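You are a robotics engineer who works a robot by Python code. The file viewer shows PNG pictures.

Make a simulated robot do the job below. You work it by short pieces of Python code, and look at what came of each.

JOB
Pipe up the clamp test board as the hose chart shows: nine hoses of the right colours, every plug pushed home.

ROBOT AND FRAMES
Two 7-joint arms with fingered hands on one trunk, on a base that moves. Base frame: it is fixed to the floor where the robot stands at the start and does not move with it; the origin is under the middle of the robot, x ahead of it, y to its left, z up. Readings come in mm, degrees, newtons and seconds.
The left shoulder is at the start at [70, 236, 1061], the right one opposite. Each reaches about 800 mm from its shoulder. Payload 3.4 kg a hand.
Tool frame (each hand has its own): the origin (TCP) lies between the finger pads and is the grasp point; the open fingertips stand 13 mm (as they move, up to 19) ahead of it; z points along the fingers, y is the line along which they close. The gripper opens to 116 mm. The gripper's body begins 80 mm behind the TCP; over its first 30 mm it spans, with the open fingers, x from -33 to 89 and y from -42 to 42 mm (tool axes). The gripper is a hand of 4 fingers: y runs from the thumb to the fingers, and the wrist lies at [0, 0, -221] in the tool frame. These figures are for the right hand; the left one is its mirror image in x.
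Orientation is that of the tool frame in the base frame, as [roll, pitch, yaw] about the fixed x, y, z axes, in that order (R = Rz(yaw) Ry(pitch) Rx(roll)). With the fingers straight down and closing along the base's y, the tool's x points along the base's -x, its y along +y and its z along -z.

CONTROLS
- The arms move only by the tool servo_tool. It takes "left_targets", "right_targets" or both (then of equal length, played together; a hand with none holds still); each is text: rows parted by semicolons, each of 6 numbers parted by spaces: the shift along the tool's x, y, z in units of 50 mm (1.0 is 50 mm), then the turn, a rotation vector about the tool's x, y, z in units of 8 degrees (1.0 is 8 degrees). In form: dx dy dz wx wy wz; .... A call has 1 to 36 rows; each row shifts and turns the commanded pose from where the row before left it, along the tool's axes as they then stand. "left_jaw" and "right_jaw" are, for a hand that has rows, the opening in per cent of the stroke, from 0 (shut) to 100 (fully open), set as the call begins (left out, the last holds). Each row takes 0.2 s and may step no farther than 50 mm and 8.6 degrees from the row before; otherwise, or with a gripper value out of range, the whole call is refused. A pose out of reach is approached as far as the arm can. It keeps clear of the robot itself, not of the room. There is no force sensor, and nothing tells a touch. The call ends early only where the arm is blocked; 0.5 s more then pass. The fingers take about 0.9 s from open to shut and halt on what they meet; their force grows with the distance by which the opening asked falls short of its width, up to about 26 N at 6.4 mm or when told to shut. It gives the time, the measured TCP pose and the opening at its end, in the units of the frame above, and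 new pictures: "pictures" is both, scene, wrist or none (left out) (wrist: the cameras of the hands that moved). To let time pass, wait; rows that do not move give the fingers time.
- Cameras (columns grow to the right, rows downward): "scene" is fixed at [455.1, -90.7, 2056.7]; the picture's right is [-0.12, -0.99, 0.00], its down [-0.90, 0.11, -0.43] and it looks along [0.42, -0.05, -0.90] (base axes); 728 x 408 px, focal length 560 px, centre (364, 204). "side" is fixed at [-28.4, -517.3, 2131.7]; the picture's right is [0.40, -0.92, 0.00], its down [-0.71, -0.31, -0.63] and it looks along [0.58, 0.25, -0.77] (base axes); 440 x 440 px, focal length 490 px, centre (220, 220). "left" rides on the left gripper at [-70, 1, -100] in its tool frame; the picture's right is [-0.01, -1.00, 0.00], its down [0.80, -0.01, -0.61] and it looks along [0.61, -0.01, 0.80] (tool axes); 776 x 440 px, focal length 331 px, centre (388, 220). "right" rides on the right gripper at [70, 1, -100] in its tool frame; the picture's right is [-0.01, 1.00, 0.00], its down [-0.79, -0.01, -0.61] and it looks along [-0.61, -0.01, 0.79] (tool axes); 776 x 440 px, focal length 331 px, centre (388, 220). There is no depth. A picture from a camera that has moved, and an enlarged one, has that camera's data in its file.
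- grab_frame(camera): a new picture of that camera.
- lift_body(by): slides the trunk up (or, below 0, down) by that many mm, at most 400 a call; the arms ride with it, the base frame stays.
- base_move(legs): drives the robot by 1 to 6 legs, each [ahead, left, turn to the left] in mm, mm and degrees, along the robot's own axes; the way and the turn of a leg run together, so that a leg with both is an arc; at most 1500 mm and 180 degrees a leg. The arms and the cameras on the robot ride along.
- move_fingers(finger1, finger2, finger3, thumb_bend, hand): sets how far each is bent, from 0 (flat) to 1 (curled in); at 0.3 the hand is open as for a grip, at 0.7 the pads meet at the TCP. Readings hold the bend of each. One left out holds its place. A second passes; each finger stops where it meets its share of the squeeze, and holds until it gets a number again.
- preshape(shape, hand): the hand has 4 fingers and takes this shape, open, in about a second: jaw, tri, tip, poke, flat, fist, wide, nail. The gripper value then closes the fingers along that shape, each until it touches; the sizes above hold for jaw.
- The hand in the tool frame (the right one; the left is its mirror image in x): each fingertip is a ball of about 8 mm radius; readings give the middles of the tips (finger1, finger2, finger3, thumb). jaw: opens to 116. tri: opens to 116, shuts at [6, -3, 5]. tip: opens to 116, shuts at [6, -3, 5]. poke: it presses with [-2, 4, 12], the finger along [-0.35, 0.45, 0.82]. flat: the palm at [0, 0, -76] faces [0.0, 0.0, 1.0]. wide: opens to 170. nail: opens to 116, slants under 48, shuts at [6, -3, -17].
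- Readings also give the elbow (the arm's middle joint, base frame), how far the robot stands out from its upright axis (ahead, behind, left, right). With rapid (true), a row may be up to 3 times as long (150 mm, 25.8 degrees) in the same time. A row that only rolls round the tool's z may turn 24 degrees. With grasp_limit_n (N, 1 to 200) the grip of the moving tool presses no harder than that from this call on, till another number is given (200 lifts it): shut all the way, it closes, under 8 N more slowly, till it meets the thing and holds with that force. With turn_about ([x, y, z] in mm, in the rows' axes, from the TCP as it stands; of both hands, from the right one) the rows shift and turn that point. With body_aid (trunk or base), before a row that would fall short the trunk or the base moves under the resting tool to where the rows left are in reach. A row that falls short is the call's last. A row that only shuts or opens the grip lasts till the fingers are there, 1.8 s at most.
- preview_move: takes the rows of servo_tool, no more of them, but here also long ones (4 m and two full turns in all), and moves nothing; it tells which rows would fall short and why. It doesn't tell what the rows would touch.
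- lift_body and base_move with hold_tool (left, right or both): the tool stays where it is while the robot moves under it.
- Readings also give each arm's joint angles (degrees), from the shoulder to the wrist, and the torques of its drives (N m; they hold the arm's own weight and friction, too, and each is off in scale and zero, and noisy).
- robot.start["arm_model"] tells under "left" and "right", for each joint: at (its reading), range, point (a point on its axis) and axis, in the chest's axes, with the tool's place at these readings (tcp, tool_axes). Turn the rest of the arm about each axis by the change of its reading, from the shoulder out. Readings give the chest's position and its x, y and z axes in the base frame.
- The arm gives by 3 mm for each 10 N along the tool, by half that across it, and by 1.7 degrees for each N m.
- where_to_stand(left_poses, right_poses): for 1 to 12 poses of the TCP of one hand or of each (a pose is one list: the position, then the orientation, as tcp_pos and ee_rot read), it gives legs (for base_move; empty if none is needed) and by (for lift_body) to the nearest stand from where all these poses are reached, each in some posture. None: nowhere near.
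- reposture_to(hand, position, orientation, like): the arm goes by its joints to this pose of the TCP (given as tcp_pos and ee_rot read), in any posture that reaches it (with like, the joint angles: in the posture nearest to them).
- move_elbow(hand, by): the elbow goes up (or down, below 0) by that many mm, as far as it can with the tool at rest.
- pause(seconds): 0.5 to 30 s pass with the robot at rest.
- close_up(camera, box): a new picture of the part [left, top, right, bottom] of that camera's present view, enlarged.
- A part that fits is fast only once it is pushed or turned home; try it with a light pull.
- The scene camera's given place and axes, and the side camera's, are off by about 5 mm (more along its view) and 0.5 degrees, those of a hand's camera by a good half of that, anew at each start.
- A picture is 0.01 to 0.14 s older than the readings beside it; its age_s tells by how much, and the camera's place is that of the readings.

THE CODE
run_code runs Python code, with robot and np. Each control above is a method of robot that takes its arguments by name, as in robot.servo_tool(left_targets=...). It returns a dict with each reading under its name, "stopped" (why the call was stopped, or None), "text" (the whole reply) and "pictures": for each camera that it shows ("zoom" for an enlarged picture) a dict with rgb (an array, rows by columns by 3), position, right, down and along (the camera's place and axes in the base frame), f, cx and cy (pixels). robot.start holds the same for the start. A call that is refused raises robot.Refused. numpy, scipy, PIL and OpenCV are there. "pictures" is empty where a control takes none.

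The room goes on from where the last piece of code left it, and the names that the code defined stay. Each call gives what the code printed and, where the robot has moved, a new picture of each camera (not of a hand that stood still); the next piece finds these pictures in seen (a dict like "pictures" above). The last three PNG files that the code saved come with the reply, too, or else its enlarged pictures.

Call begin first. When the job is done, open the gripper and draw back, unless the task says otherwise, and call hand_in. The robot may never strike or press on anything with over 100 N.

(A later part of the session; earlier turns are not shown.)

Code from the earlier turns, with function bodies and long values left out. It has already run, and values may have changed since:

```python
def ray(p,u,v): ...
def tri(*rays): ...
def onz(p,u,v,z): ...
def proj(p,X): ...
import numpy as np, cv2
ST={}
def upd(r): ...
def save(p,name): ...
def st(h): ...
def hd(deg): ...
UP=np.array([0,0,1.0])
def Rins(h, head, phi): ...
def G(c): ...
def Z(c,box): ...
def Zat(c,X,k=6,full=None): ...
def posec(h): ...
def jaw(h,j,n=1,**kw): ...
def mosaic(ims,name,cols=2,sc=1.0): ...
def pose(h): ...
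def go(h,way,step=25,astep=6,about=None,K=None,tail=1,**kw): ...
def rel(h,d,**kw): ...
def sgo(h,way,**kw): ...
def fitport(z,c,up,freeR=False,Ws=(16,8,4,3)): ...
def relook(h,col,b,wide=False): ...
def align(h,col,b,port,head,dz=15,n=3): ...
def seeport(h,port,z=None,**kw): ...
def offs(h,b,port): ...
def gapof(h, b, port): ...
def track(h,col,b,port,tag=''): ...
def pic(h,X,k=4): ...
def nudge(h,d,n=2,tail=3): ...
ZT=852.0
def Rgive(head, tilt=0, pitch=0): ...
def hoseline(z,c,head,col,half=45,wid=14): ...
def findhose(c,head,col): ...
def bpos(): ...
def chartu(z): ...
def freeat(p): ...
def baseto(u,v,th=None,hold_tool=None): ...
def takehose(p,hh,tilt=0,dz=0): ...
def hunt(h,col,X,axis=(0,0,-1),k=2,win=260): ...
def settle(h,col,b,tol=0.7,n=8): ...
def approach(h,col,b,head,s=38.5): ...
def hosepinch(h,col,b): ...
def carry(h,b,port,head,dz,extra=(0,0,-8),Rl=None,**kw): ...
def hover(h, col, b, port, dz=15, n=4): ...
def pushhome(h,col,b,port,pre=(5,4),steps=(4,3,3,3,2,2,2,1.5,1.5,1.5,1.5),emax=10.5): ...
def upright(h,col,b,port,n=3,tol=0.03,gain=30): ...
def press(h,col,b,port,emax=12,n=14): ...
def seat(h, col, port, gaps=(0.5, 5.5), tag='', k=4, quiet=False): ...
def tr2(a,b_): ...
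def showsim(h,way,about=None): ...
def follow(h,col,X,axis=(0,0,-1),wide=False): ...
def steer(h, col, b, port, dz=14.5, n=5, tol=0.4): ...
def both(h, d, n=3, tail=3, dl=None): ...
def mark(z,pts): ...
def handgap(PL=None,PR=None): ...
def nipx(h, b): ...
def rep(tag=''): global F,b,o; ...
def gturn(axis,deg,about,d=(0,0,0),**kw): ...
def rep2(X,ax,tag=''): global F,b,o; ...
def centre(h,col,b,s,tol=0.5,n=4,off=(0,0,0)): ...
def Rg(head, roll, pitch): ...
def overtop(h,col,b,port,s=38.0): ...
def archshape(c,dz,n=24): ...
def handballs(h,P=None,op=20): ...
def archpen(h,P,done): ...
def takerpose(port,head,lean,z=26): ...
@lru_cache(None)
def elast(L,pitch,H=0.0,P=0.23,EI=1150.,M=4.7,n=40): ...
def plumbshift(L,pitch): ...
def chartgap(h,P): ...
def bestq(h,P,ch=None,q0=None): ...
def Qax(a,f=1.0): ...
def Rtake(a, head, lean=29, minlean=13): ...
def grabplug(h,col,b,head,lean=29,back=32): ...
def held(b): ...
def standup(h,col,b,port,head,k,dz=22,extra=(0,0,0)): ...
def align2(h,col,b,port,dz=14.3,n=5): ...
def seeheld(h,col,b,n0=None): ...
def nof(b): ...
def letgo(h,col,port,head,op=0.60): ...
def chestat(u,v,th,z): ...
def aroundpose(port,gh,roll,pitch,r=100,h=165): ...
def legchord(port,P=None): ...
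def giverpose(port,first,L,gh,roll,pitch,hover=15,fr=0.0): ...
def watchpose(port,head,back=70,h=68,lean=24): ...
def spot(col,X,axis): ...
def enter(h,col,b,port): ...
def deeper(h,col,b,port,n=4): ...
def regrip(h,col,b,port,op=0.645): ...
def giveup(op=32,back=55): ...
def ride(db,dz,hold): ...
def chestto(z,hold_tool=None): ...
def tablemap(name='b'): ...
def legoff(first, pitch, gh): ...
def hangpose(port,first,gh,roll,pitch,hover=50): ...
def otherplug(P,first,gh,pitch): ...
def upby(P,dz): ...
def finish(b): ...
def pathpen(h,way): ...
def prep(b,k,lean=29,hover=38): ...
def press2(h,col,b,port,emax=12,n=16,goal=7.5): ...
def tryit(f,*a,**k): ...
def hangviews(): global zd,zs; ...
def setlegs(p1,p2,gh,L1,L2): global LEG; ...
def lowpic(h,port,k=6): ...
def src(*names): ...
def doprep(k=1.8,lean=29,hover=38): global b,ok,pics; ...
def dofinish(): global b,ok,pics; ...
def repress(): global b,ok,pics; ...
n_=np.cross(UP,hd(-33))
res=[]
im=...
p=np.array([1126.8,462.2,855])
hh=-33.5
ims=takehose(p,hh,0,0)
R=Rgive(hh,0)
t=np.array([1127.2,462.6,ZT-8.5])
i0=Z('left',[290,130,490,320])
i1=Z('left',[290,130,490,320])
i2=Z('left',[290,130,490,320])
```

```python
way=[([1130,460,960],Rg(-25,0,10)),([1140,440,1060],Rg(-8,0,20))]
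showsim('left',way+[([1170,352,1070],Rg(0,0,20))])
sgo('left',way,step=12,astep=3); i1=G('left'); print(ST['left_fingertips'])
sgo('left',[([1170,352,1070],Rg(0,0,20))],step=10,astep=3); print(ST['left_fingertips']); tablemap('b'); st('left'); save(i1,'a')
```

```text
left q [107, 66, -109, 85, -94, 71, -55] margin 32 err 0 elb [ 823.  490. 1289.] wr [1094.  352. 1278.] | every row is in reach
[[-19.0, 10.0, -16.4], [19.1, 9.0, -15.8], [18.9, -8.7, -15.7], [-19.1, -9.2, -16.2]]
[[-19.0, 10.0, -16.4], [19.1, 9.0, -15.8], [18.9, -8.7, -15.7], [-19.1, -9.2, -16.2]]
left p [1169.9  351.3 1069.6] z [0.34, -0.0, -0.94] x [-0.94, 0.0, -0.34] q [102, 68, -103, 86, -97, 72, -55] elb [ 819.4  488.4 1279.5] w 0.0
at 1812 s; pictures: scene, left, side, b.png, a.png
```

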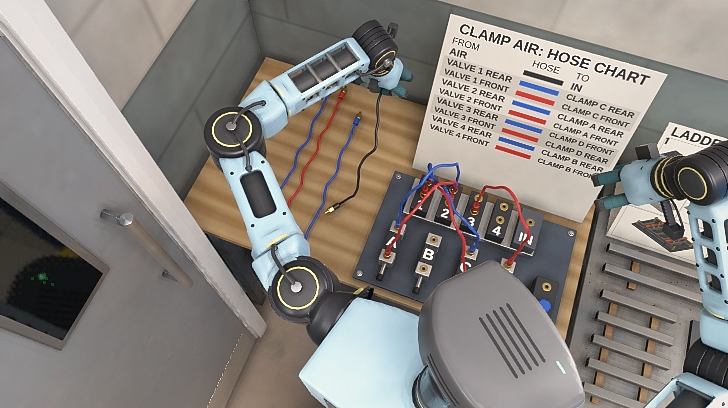

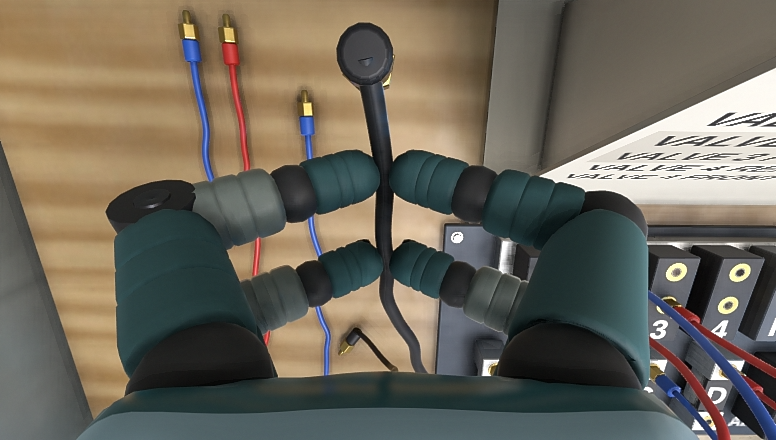

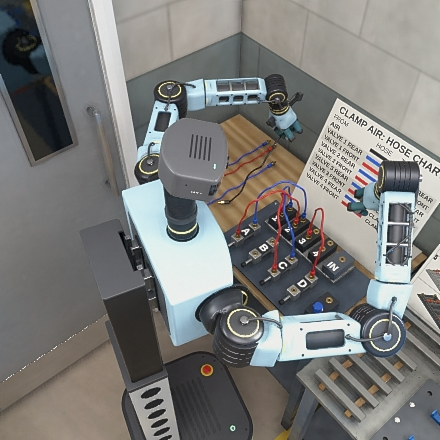

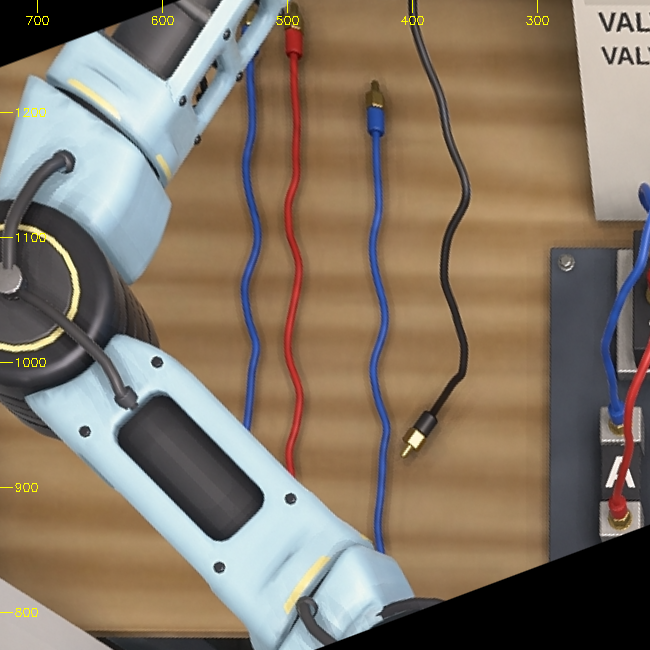

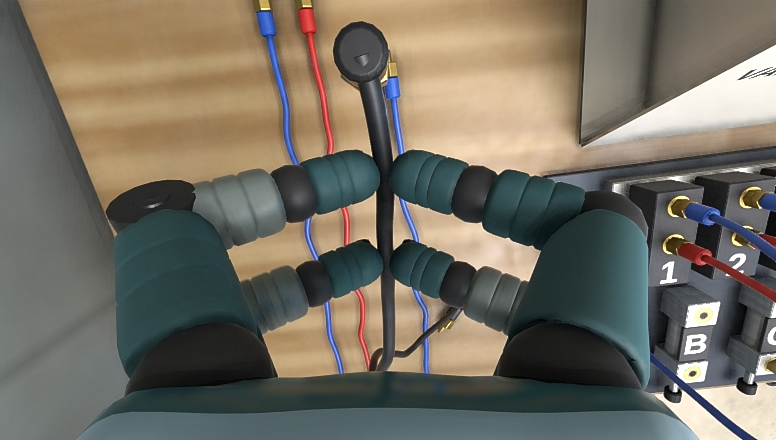

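```python
sgo('left',[([1110,355,1080],Rg(0,0,18))],step=10)
chestto(1420,hold_tool='right'); print(ST['left_fingertips'])
baseto(505,15,None,hold_tool='both'); st('left')
way=[([960,355,1245],Rg(0,0,10))]
showsim('left',way); 
tryit(sgo,'left',way,step=8); upd(robot.pause(seconds=1.5)); st('left'); print(ST['left_fingertips'])
X=pose('left')[0]-[40,0,230];zs=Zat('scene',X,2);zd=Zat('side',X,2.5);mosaic([zs,zd],'a')
```

```text
[[-19.0, 10.0, -16.4], [19.1, 9.0, -15.8], [18.9, -8.7, -15.7], [-19.1, -9.2, -16.2]]
base [505.9  17.5] -15.2 chest z 1419.6
left p [1109.9  356.5 1241. ] z [0.31, -0.0, -0.95] x [-0.95, 0.0, -0.31] q [106, 84, -101, 98, -96, 78, -61] elb [ 755.2  474.6 1429. ] w 0.0
left q [109, 107, -97, 126, -94, 94, -56] margin 18 err 0 elb [ 661.  501. 1399.] wr [ 921.  355. 1463.] | every row is in reach
left p [ 959.8  355.1 1247. ] z [0.18, -0.0, -0.98] x [-0.98, 0.0, -0.18] q [109, 107, -96, 126, -93, 94, -56] elb [ 659.2  499.6 1399.7] w 0.0
[[-19.0, 10.0, -16.4], [19.1, 9.0, -15.8], [18.9, -8.7, -15.7], [-19.1, -9.2, -16.2]]
at 1829 s; pictures: scene, left, side, a.png
```

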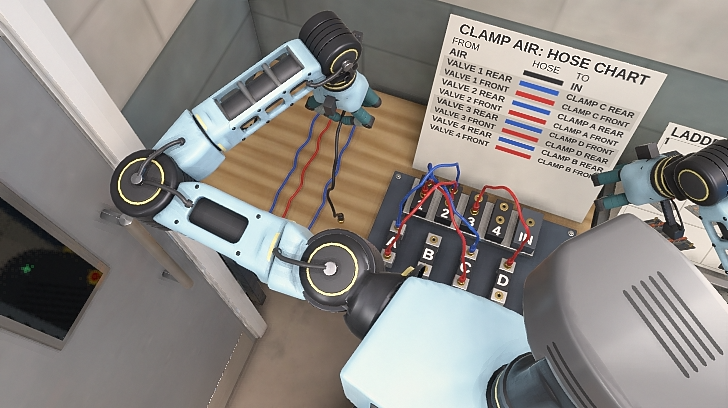

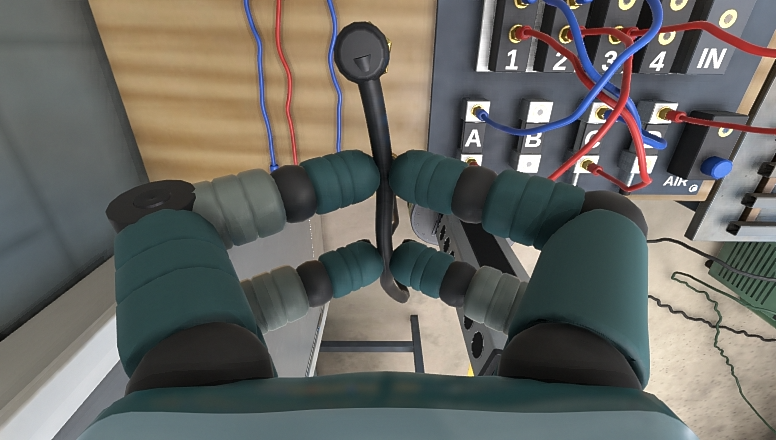

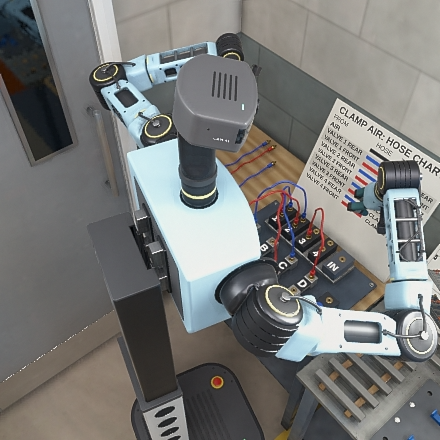

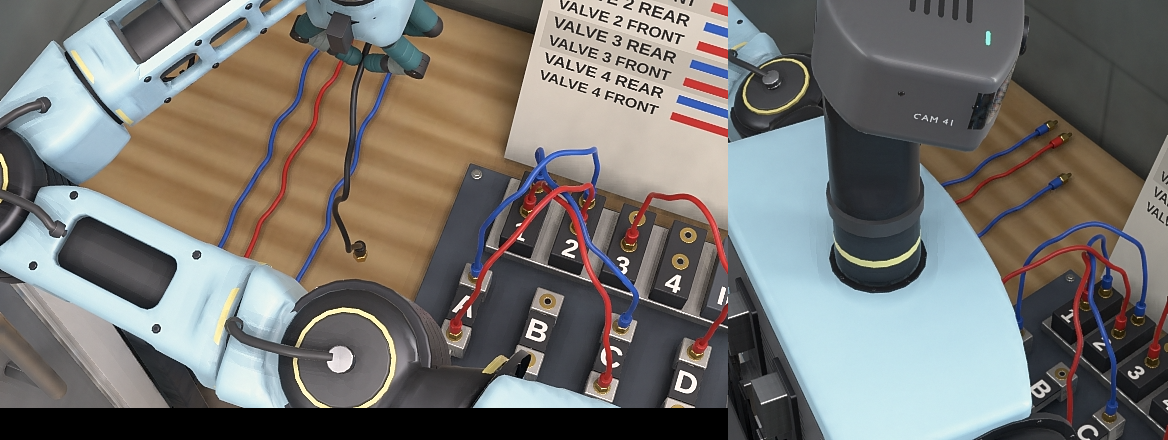

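```python
for z in (880,900,920,940): print(z,onz(zs,357,246,z))
print(proj(G('left'),onz(zs,357,246,920)))
print(onz(G('scene'),300,263,852), onz(G('scene'),350,282,852))
save(Z('left',[300,130,480,330]),'a')
```

```text
880 [928.7 373.7 880. ]
900 [920.6 369.6 900. ]
920 [912.4 365.5 920. ]
940 [904.2 361.3 940. ]
[378.1 130.9]
[790.5 414.7 852. ] [788.4 291.6 852. ]
at 1831 s; pictures: a.png
```

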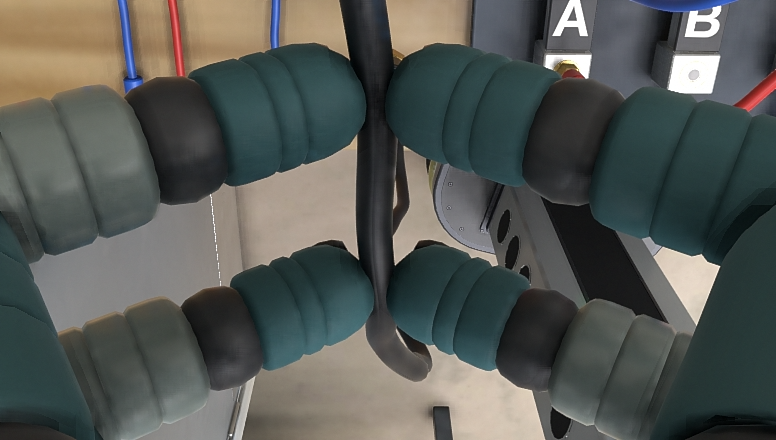

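```python
baseto(450,17,None); upd(robot.pause(seconds=1.0)); st('left')
way=[([882,352,1225],Rg(0,0,10))]
showsim('left',way); sgo('left',way,step=6); upd(robot.pause(seconds=1.5))
zs=Zat('scene',np.array([830,355,900.]),2);save(zs,'a')
way=[([885,352,1192],Rg(0,0,10)),([930,352,1170],Rg(0,0,12)),([988,352,1142],Rg(0,0,15))]
showsim('left',way)
```

```text
base [449.7  21.1] -15.3 chest z 1417.4
left p [ 904.5  354.2 1246.3] z [0.17, -0.0, -0.98] x [-0.98, 0.0, -0.17] q [108, 107, -96, 126, -93, 94, -56] elb [ 604.5  500.3 1398.2] w 0.0
left q [107, 111, -98, 131, -96, 91, -55] margin 13 err 0 elb [ 583.  502. 1392.] wr [ 844.  352. 1443.] | every row is in reach
left q [101, 93, -111, 110, -103, 68, -55] margin 13 err 0 elb [ 664.  490. 1409.] wr [ 931.  352. 1356.] | every row is in reach
at 1839 s; pictures: scene, right, left, side, a.png
```

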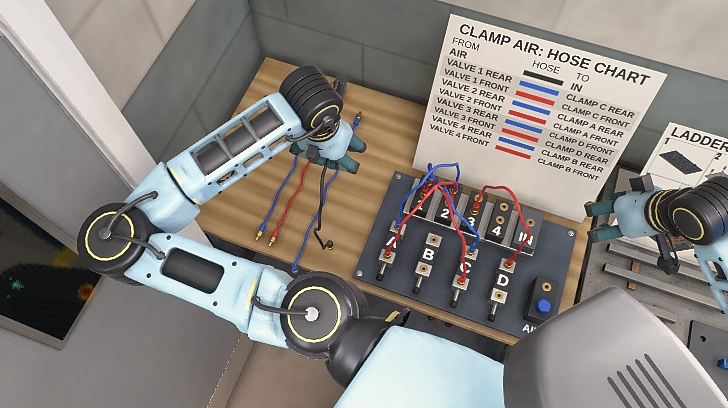

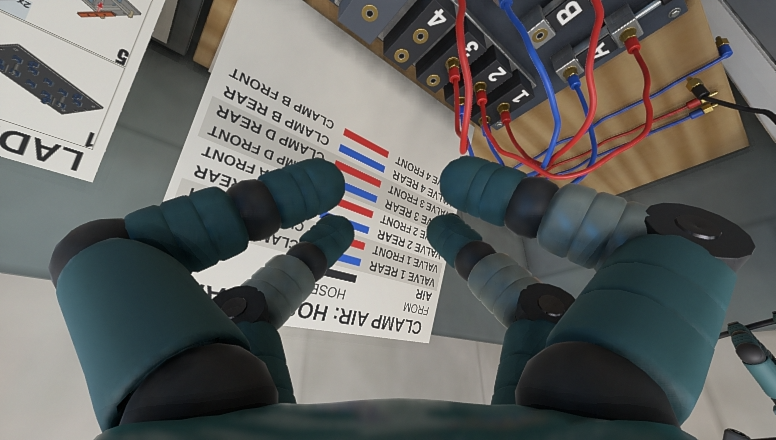

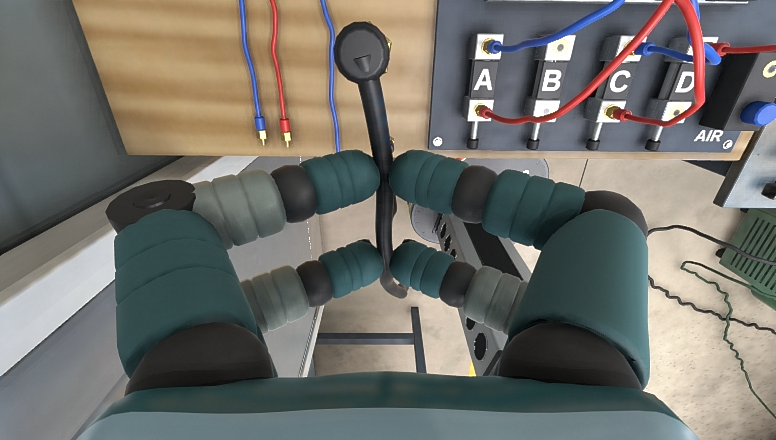

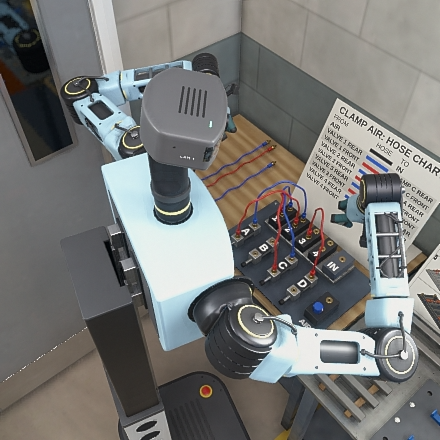

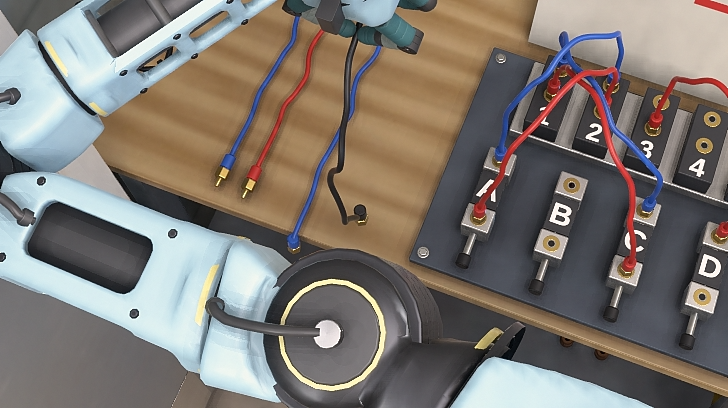

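```python
zr=Z('right',[660,50,776,140]); zs=Zat('scene',np.array([830,355,900.]),5); mosaic([zr,zs],'a')
```

```text
at 1842 s; pictures: a.png
```

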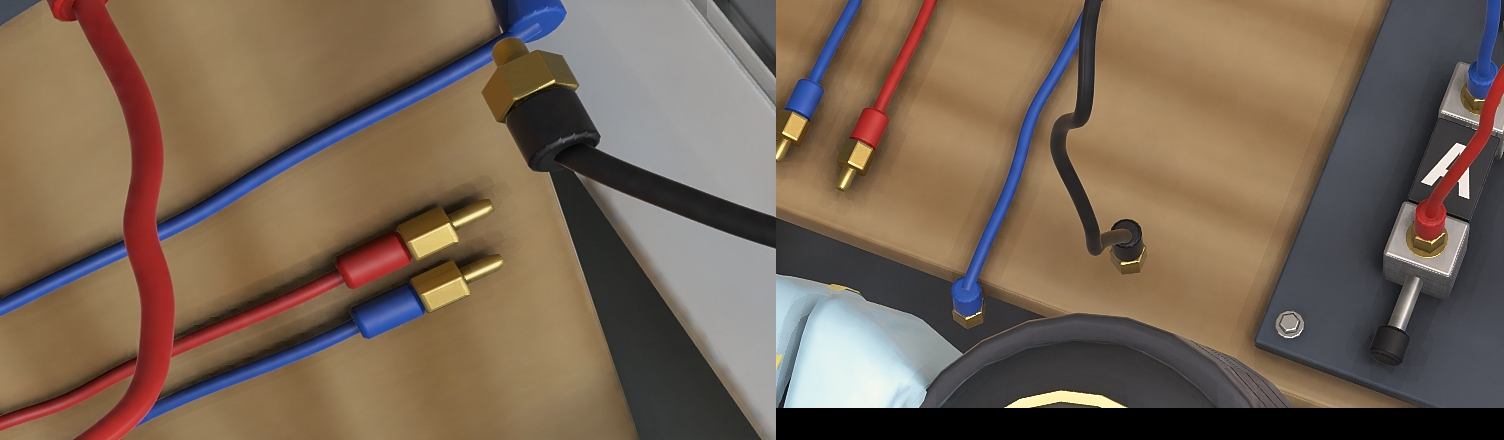

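```python
X=tri(ray(zr,565,155),ray(zs,351,233));print(X);X=X[0]
pl=pose('left')[0];tip=X-[0,0,40];off=tip-pl;print('tip',tip,'off',off)
du=max(815-tip[0],0);z0=ZT-off[2]
way=[([pl[0]+du,352,z0+2],Rg(0,0,10)),([pl[0]+du+45,352,z0-18],Rg(0,0,12)),([pl[0]+du+110,352,z0-48],Rg(0,0,15))]
print([w[0] for w in way]);showsim('left',way)
sgo('left',way,step=7,astep=3);tablemap('b')
```

```text
(array([798.4, 345.3, 952.5]), [0.1425230305947204, 0.142523030594607])
tip [798.4 345.3 912.5] off [ -83.1   -6.8 -312.1]
[[np.float64(898.1461506639636), 352, np.float64(1166.1459131338272)], [np.float64(943.1461506639636), 352, np.float64(1146.1459131338272)], [np.float64(1008.1461506639636), 352, np.float64(1116.1459131338272)]]
left q [99, 88, -114, 104, -102, 62, -55] margin 14 err 0 elb [ 687.  481. 1411.] wr [ 951.  352. 1330.] | every row is in reach
at 1849 s; pictures: scene, left, side, b.png
```

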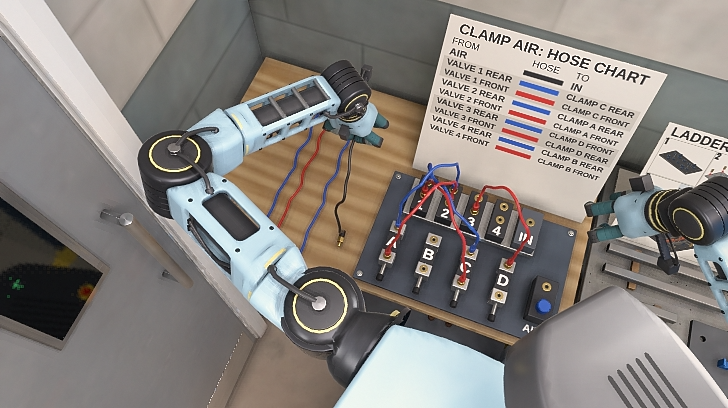

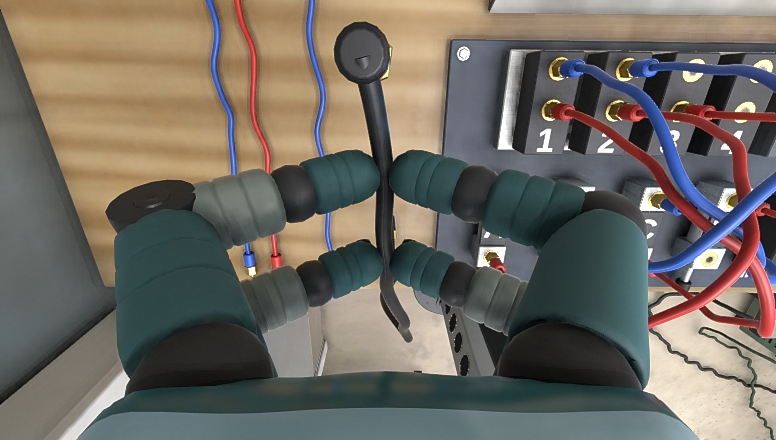

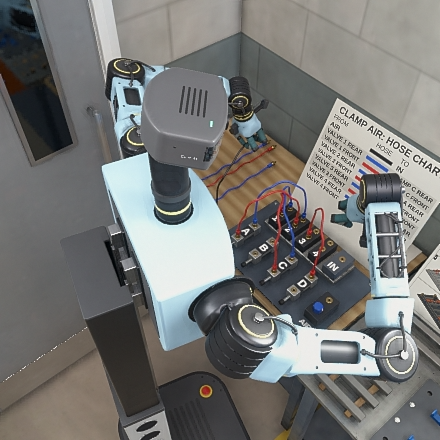

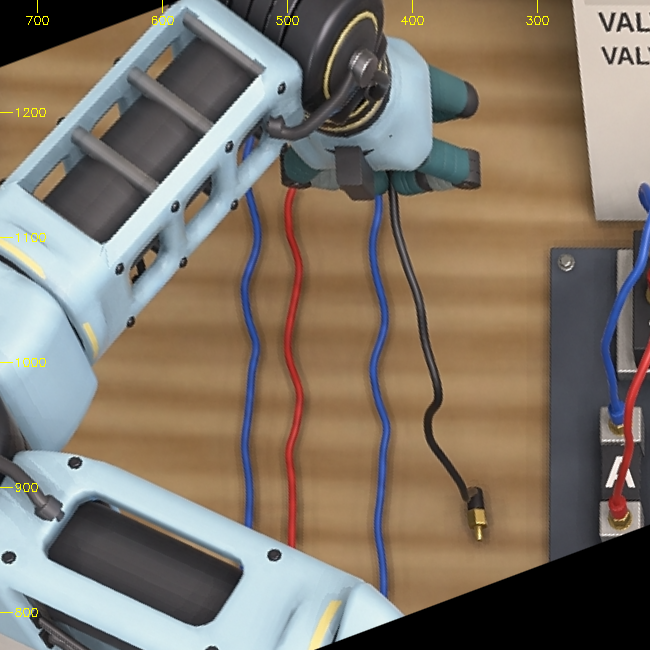

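```python
sgo('left',[([1065,352,1045],Rg(0,0,15))],step=8)
baseto(505,25,None,hold_tool='both'); st('left')
sgo('left',[([1105,352,995],Rg(0,0,15))],step=8)
chestto(1260,hold_tool='both'); st('left'); st('right')
way=[([1125,352,970],Rg(0,0,14)),([1175,352,900],Rg(0,0,10))]
showsim('left',way+[([1198,352,852],Rg(0,0,6))])
sgo('left',way,step=8);tablemap('b')
```

```text
base [506.4  19.6] -14.5 chest z 1424.1
left p [1065.   352.3 1043.5] z [0.26, 0.0, -0.97] x [-0.97, 0.01, -0.26] q [86, 81, -115, 98, -106, 49, -50] elb [ 764.6  474.3 1406.7] w 0.0
left p [1103.7  352.1  996.8] z [0.26, 0.0, -0.97] x [-0.97, 0.0, -0.26] q [101, 82, -111, 96, -97, 68, -59] elb [ 768.4  471.1 1263.1] w 0.0
right p [ 933.3 -109.1 1239.2] z [0.33, 0.27, -0.91] x [-0.7, -0.58, -0.42] q [80, 19, -44, 106, 79, -111, -69] elb [ 749.3 -360.8 1234. ] w 28.1
left q [74, 40, -108, 27, -69, 60, -90] margin 25 err 10 elb [ 884.  325. 1186.] wr [1165.  351. 1071.] | left hand would fall short: row 3 (row 3: the arm is stretched; short by 6.0 mm and 0.0 degrees; the last pose
at 1867 s; pictures: scene, left, side, b.png
```

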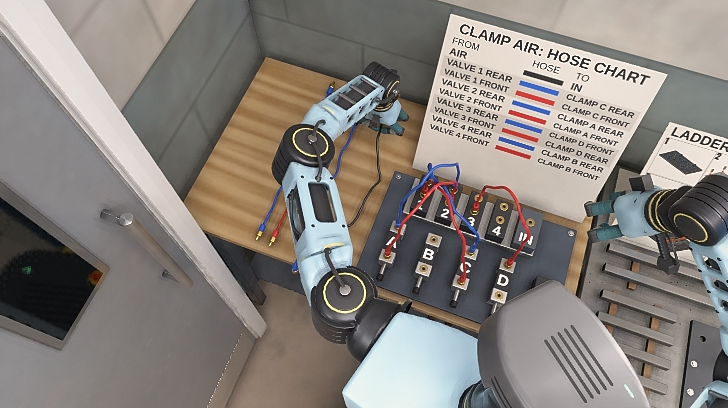

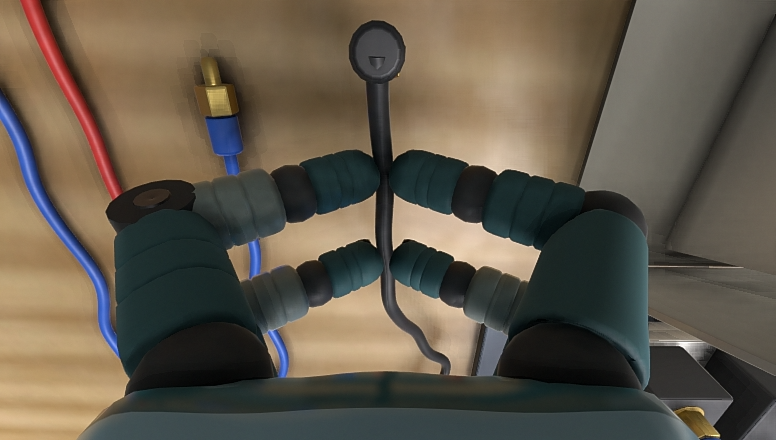

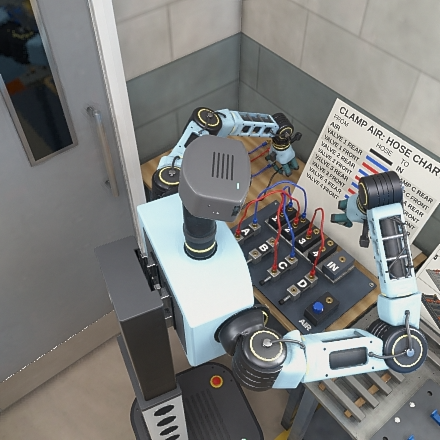

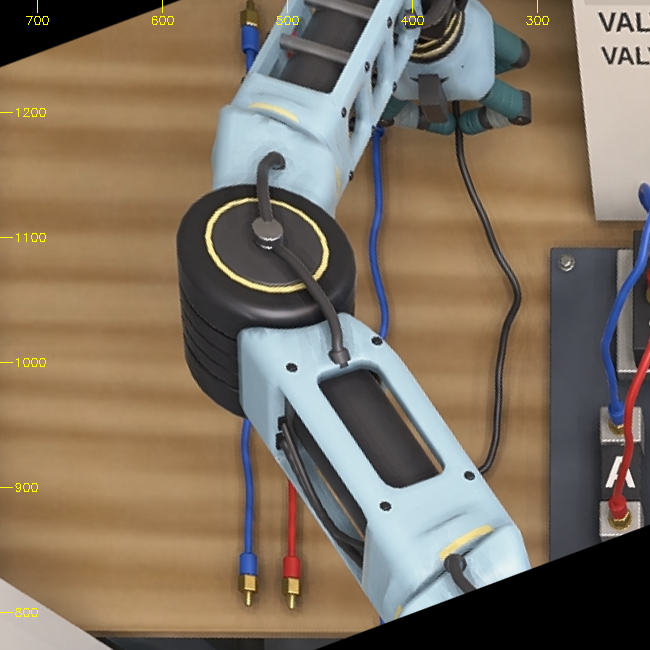

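```python
z=G('scene');print(onz(z,266,58,852),onz(z,423,105,852))
chestto(1228,hold_tool='both'); st('left')
way=[([1200,360,880],Rg(0,0,10)),([1212,365,850],Rg(0,0,8))]
showsim('left',way)
if onz(z,423,105,852)[0]>1315:
    sgo('left',way,step=6); tablemap('b')
```

```text
[1300.8  735.2  852. ] [1303.3  285.6  852. ]
left p [1176.8  352.4  899.3] z [0.18, -0.0, -0.98] x [-0.98, -0.01, -0.18] q [87, 59, -109, 61, -84, 61, -73] elb [ 848.3  403.4 1214.8] w 0.0
left q [75, 39, -104, 21, -72, 63, -94] margin 19 err 7 elb [ 888.  319. 1161.] wr [1175.  364. 1068.] | left hand would fall short: row 2 (row 2: the arm is stretched; short by 4.0 mm and 0.0 degrees; the last pose
at 1871 s; pictures: scene, side
```

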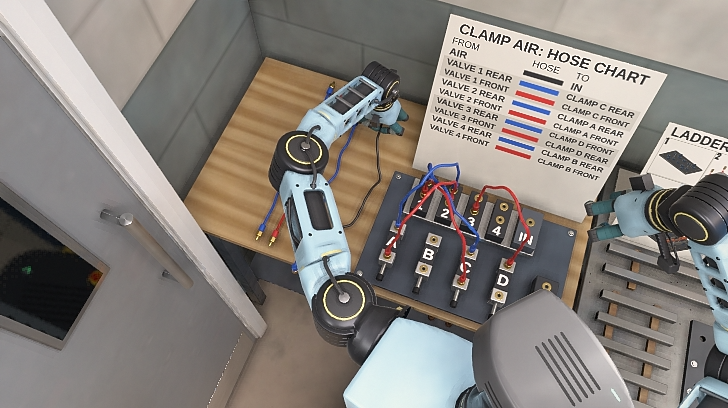

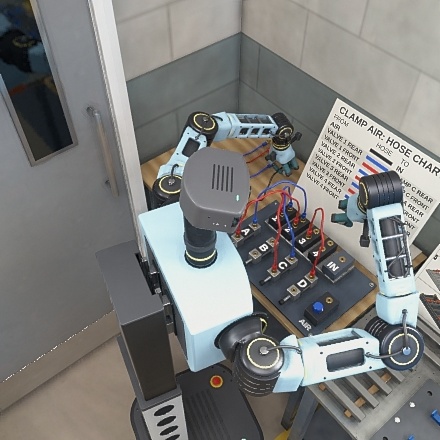

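```python
way=[([1195,360,882],Rg(0,0,15)),([1207,366,852],Rg(0,0,15))]
showsim('left',way); sgo('left',way,step=6); i0=G('left')
jaw('left',14,3); upd(robot.pause(seconds=0.5)); i1=G('left')
p,R=pose('left'); sgo('left',[(p-R[:,2]*50,R)],step=8); i2=G('left')
sgo('left',[([1030,480,960],Rg(0,0,4))]); st('left')
mosaic([i['rgb'][:,150:626] for i in (i0,i1,i2)],'a',3); tablemap('b')
```

```text
left q [78, 51, -107, 45, -79, 52, -82] margin 39 err 0 elb [ 867.  373. 1181.] wr [1150.  366. 1066.] | every row is in reach
left p [1030.9  480.3  961.3] z [0.07, 0.0, -1.0] x [-1.0, 0.0, -0.07] q [93, 95, -101, 88, -91, 78, -81] elb [ 707.8  494.4 1224. ] w 16.7
at 1881 s; pictures: scene, left, side, a.png, b.png
```

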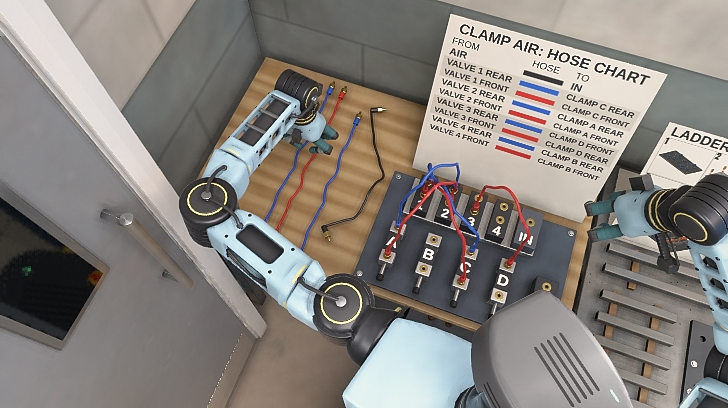

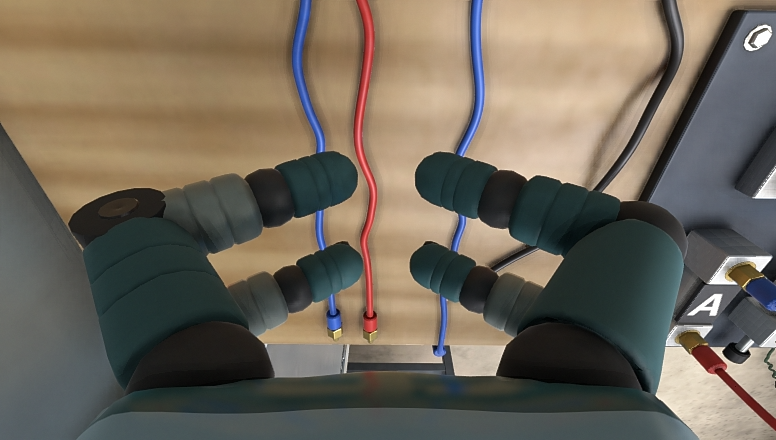

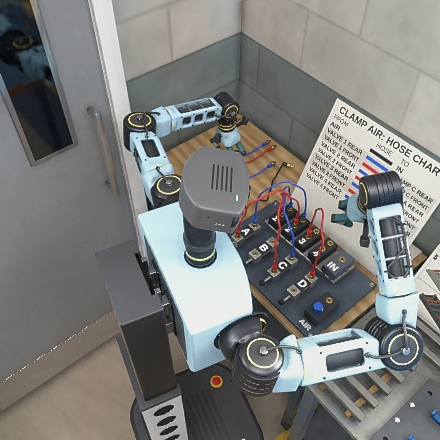

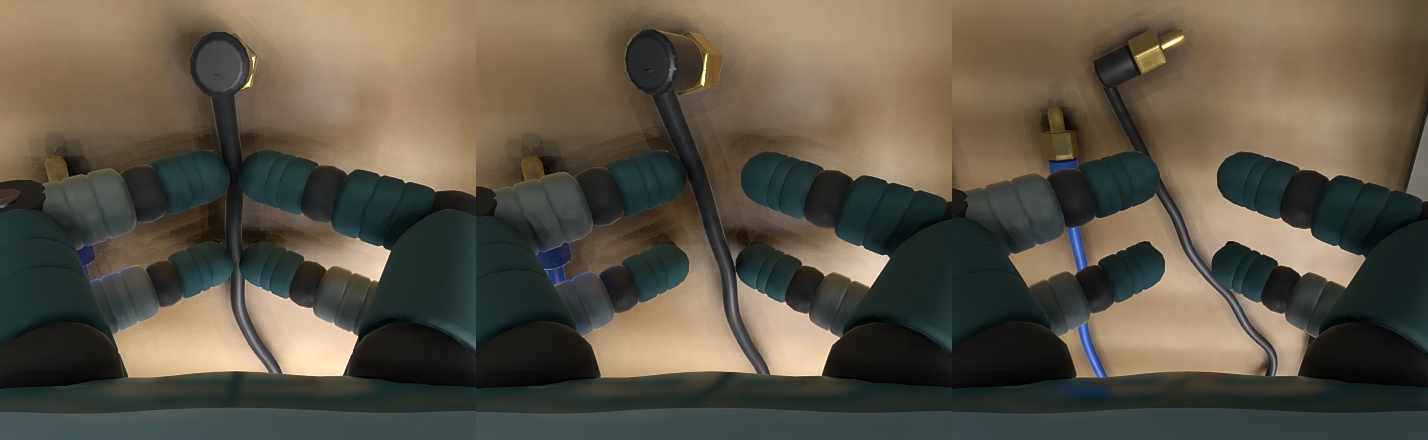

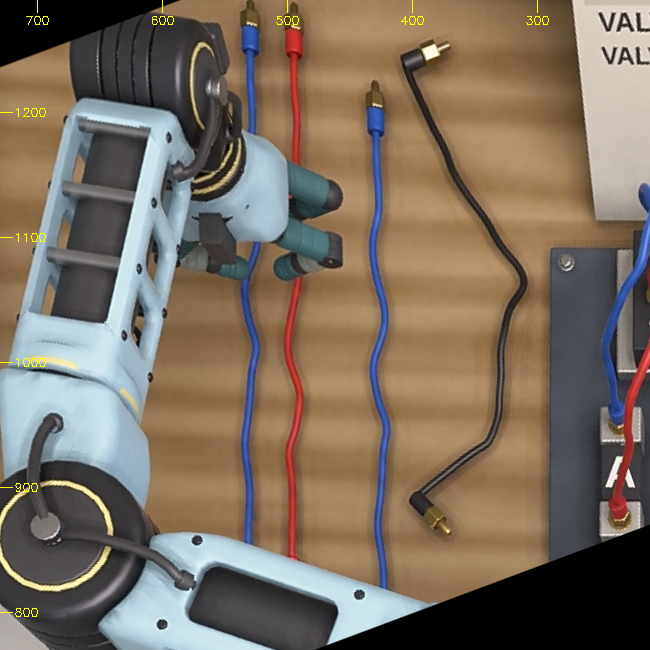

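```python
jaw('left',12)
sgo('left',[([1020,440,960],Rg(0,0,4))])
chestto(1270,hold_tool='both'); st('right')
baseto(503,15,8,hold_tool='both'); st('left'); st('right')
COL='blue'
showsim('left',[([960,428,925],Rg(0,0,4))])
sgo('left',[([960,428,925],Rg(0,0,4))]); st('left')
for u_ in (950,960,970):
    p,hh,n,im=findhose([u_,426],0,COL); print(p,hh,n)
p,hh,n,im=findhose([960,426],0,COL); save(im,'a')
```

```text
right p [ 932.9 -109.4 1239.4] z [0.32, 0.27, -0.91] x [-0.69, -0.58, -0.42] q [79, 20, -44, 106, 78, -110, -69] elb [ 745.6 -364.1 1233.4] w 28.1
base [497.8  18. ] 7.3 chest z 1272.1
left p [1020.4  437.6  960. ] z [0.06, -0.0, -1.0] x [-1.0, 0.0, -0.06] q [89, 50, -105, 71, -86, 71, -77] elb [ 711.8  473.2 1258.8] w 14.1
right p [ 933.8 -111.  1240.5] z [0.33, 0.27, -0.91] x [-0.69, -0.58, -0.42] q [67, 48, -27, 127, 87, -116, -56] elb [ 810.5 -376.5 1219.8] w 28.1
left q [87, 61, -109, 88, -92, 65, -68] margin 38 err 0 elb [ 670.  503. 1255.] wr [ 944.  428. 1146.] | every row is in reach
Traceback (most recent call last):
  File "code221", line 7, in <module>
    sgo('left',[([960,428,925],Rg(0,0,4))]); st('left')
    ~~~^^^^^^^^^^^^^^^^^^^^^^^^^^^^^^^^^^^^
Halt: elbow near door: [ 669.8  502.5 1255. ]
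at 1888 s; pictures: scene, left, side
```

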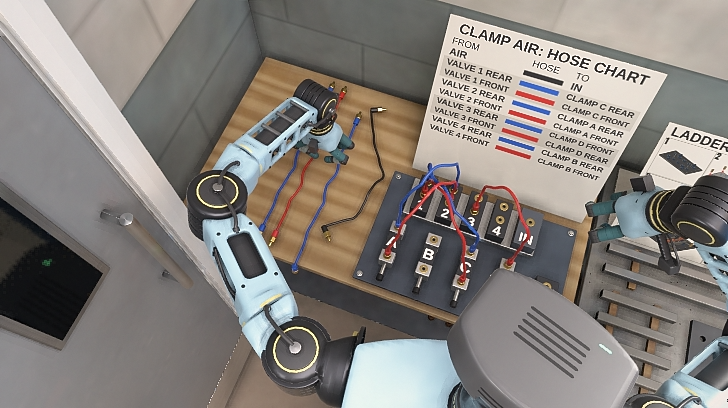

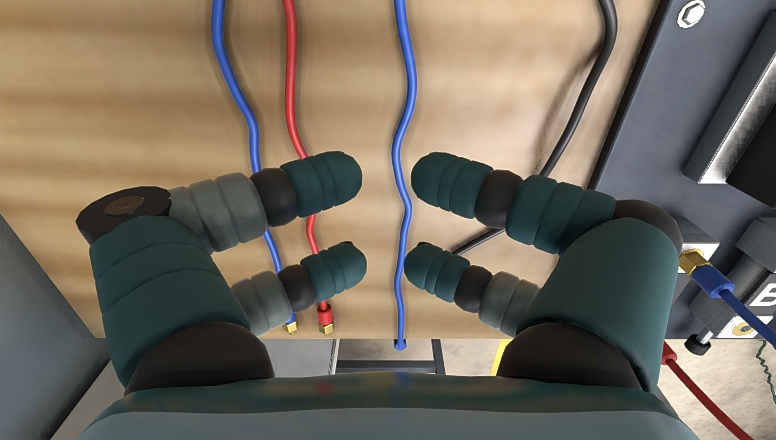

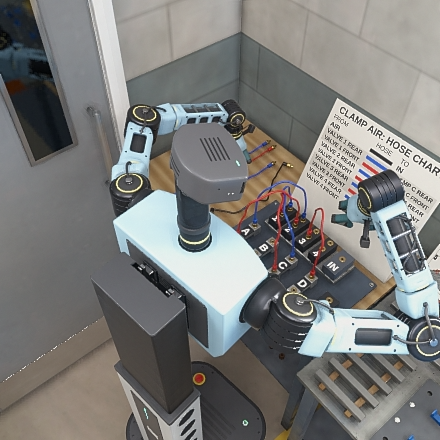

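```python
sgo('right',[([975,-115,1200],Rins('right',40,25))])
baseto(503,-5,10,hold_tool='both'); st('left'); st('right')
showsim('left',[([960,428,925],Rg(0,0,4))]); showsim('left',[([960,428,843],Rg(0,0,0))])
sgo('left',[([960,428,925],Rg(0,0,4))]); st('left')
for u_ in (950,960,970):
    p,hh,n,im=findhose([u_,426],0,COL); print(p,hh,n)
p,hh,n,im=findhose([960,426],0,COL); save(im,'a')
```

```text
base [504.3  -5.2] 10.2 chest z 1270.0
left p [1020.   435.8  961.1] z [0.06, -0.0, -1.0] x [-1.0, 0.0, -0.06] q [88, 47, -104, 66, -85, 72, -82] elb [ 708.5  454.  1252.2] w 14.1
right p [ 973.5 -115.2 1199.4] z [0.32, 0.28, -0.9] x [-0.7, -0.58, -0.43] q [68, 57, -39, 126, 85, -102, -59] elb [ 810.8 -414.  1229.1] w 28.1
left q [87, 58, -107, 84, -91, 66, -73] margin 40 err 0 elb [ 664.  482. 1251.] wr [ 944.  428. 1146.] | every row is in reach
left q [77, 48, -109, 69, -88, 60, -78] margin 38 err 0 elb [ 696.  456. 1214.] wr [ 960.  428. 1064.] | every row is in reach
left p [961.  429.3 924.5] z [0.07, 0.0, -1.0] x [-1.0, 0.0, -0.07] q [86, 58, -107, 85, -92, 66, -73] elb [ 659.2  479.7 1252. ] w 14.1
[950.  425.8 855. ] 5.002832303638859 31
[960.  426.2 855. ] 11.10657698541215 31
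[970.  426.8 855. ] 14.555383770530934 31
at 1893 s; pictures: scene, right, left, side, a.png
```

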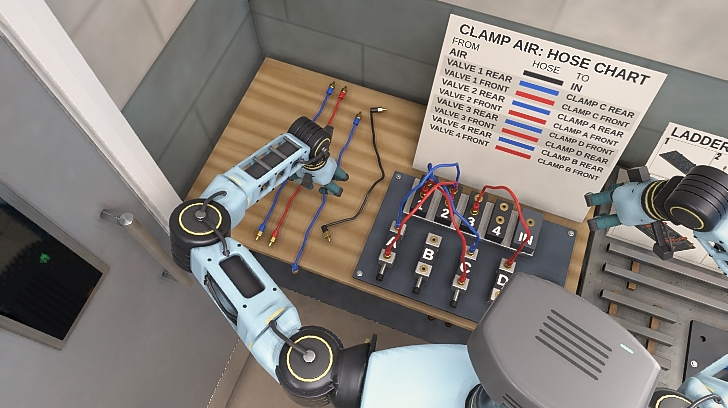

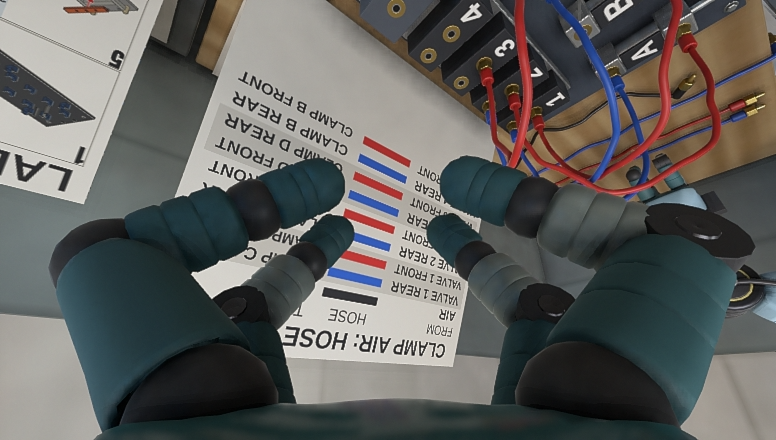

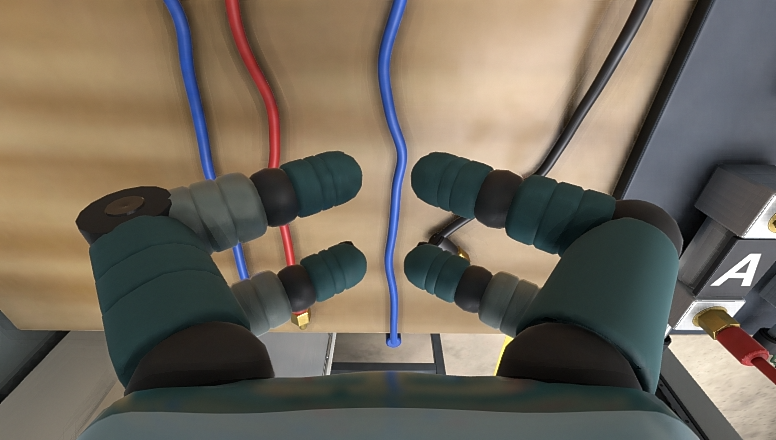

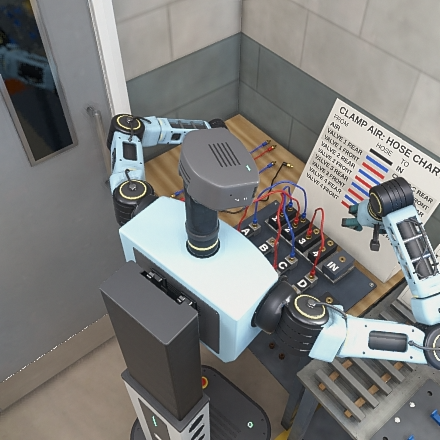

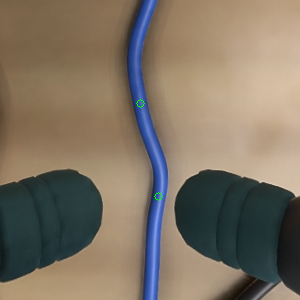

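```python
p,hh,n,im=findhose([960,426],0,COL)
ims=takehose(p,hh,0,0); mosaic(ims,'a')
sgo('left',[([935,426,905],Rg(3,0,0))],step=8); st('left')
chestto(1340); i1=G('left'); save(i1,'b'); print(ST['left_fingertips'])
```

```text
down e [-0.9  0.4  0.3]
[[-19.2, 8.2, -14.3], [19.1, 7.0, -16.5], [18.7, -6.8, -16.7], [-19.7, -5.4, -15.2]]
[[-18.6, 8.0, -16.0], [18.6, 5.1, -16.0], [18.6, -5.9, -16.3], [-19.7, -5.0, -15.4]]
left p [934.8 425.3 904.5] z [0.0, 0.0, -1.0] x [-1.0, -0.05, -0.0] q [87, 59, -112, 87, -90, 66, -68] elb [ 659.4  484.2 1248.2] w 0.0
[[-18.7, 7.3, -15.9], [18.6, 5.1, -16.0], [18.6, -5.9, -16.3], [-19.7, -5.0, -15.4]]
at 1903 s; pictures: scene, right, left, side, a.png, b.png
```

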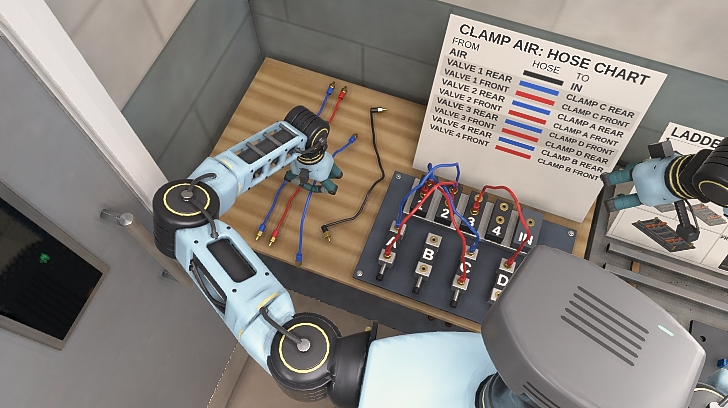

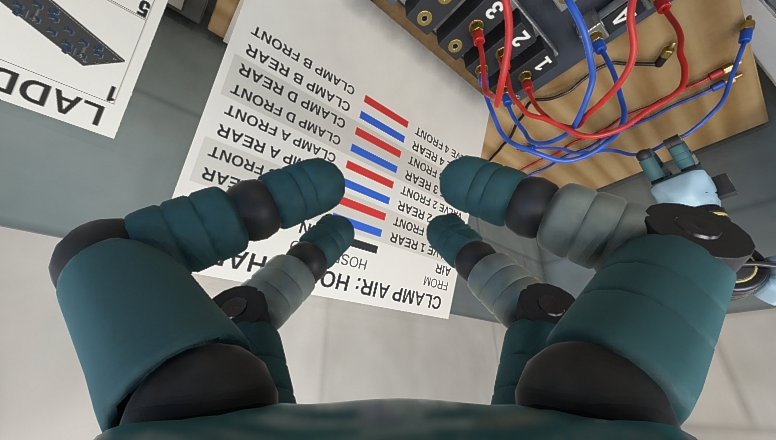

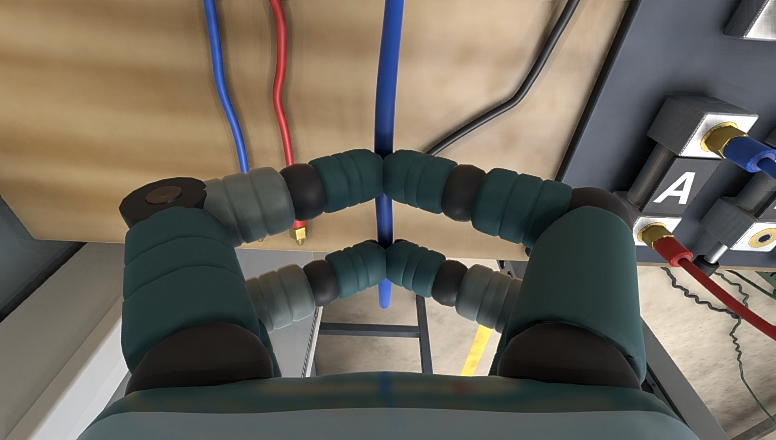

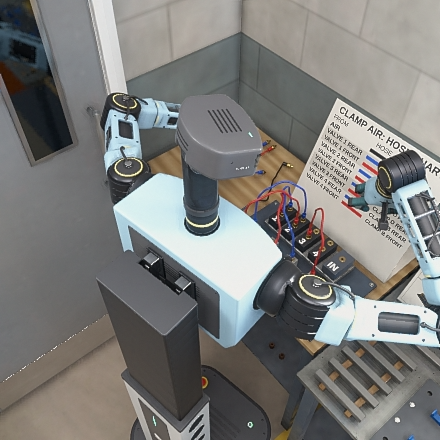

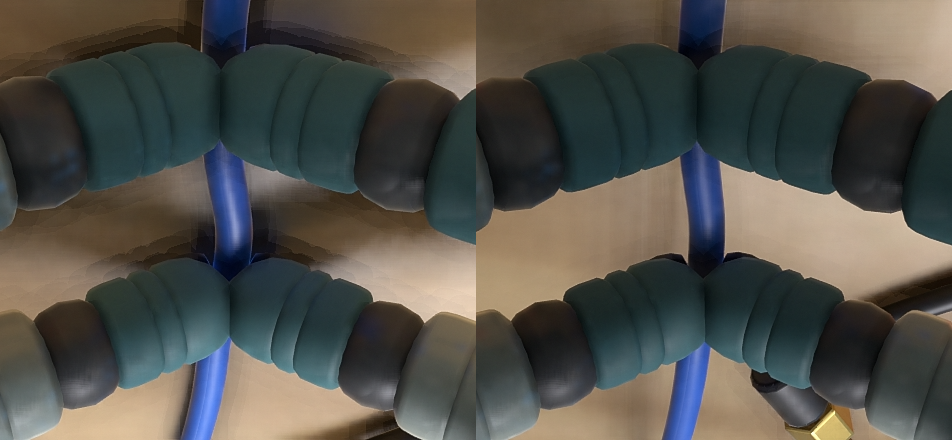

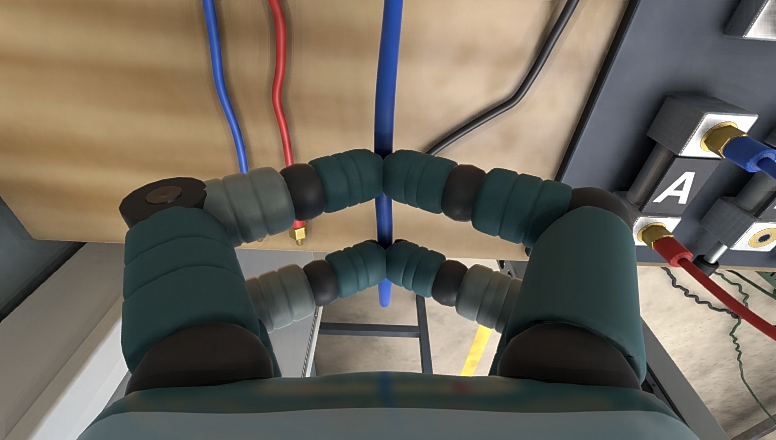

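```python
chestto(1420,hold_tool='right')
sgo('left',[([960,420,1130],Rg(0,5,0)),([1010,410,1200],Rg(0,15,0))],step=12); upd(robot.pause(seconds=1.5)); st('left'); st('right'); print(ST['left_fingertips'])
hangviews()
```

```text
left p [1010.5  408.4 1200.6] z [0.0, -0.26, -0.97] x [-1.0, -0.0, -0.0] q [92, 49, -96, 63, -72, 86, -87] elb [ 701.5  455.5 1427.9] w 0.0
right p [ 974.6 -115.1 1272.4] z [0.32, 0.27, -0.91] x [-0.7, -0.58, -0.42] q [55, 63, -42, 132, 76, -90, -61] elb [ 780.5 -438.  1360.4] w 28.1
[[-18.7, 7.3, -15.9], [18.6, 5.1, -16.0], [18.6, -5.9, -16.3], [-19.7, -5.0, -15.4]]
at 1914 s; pictures: scene, left, side, a.png
```

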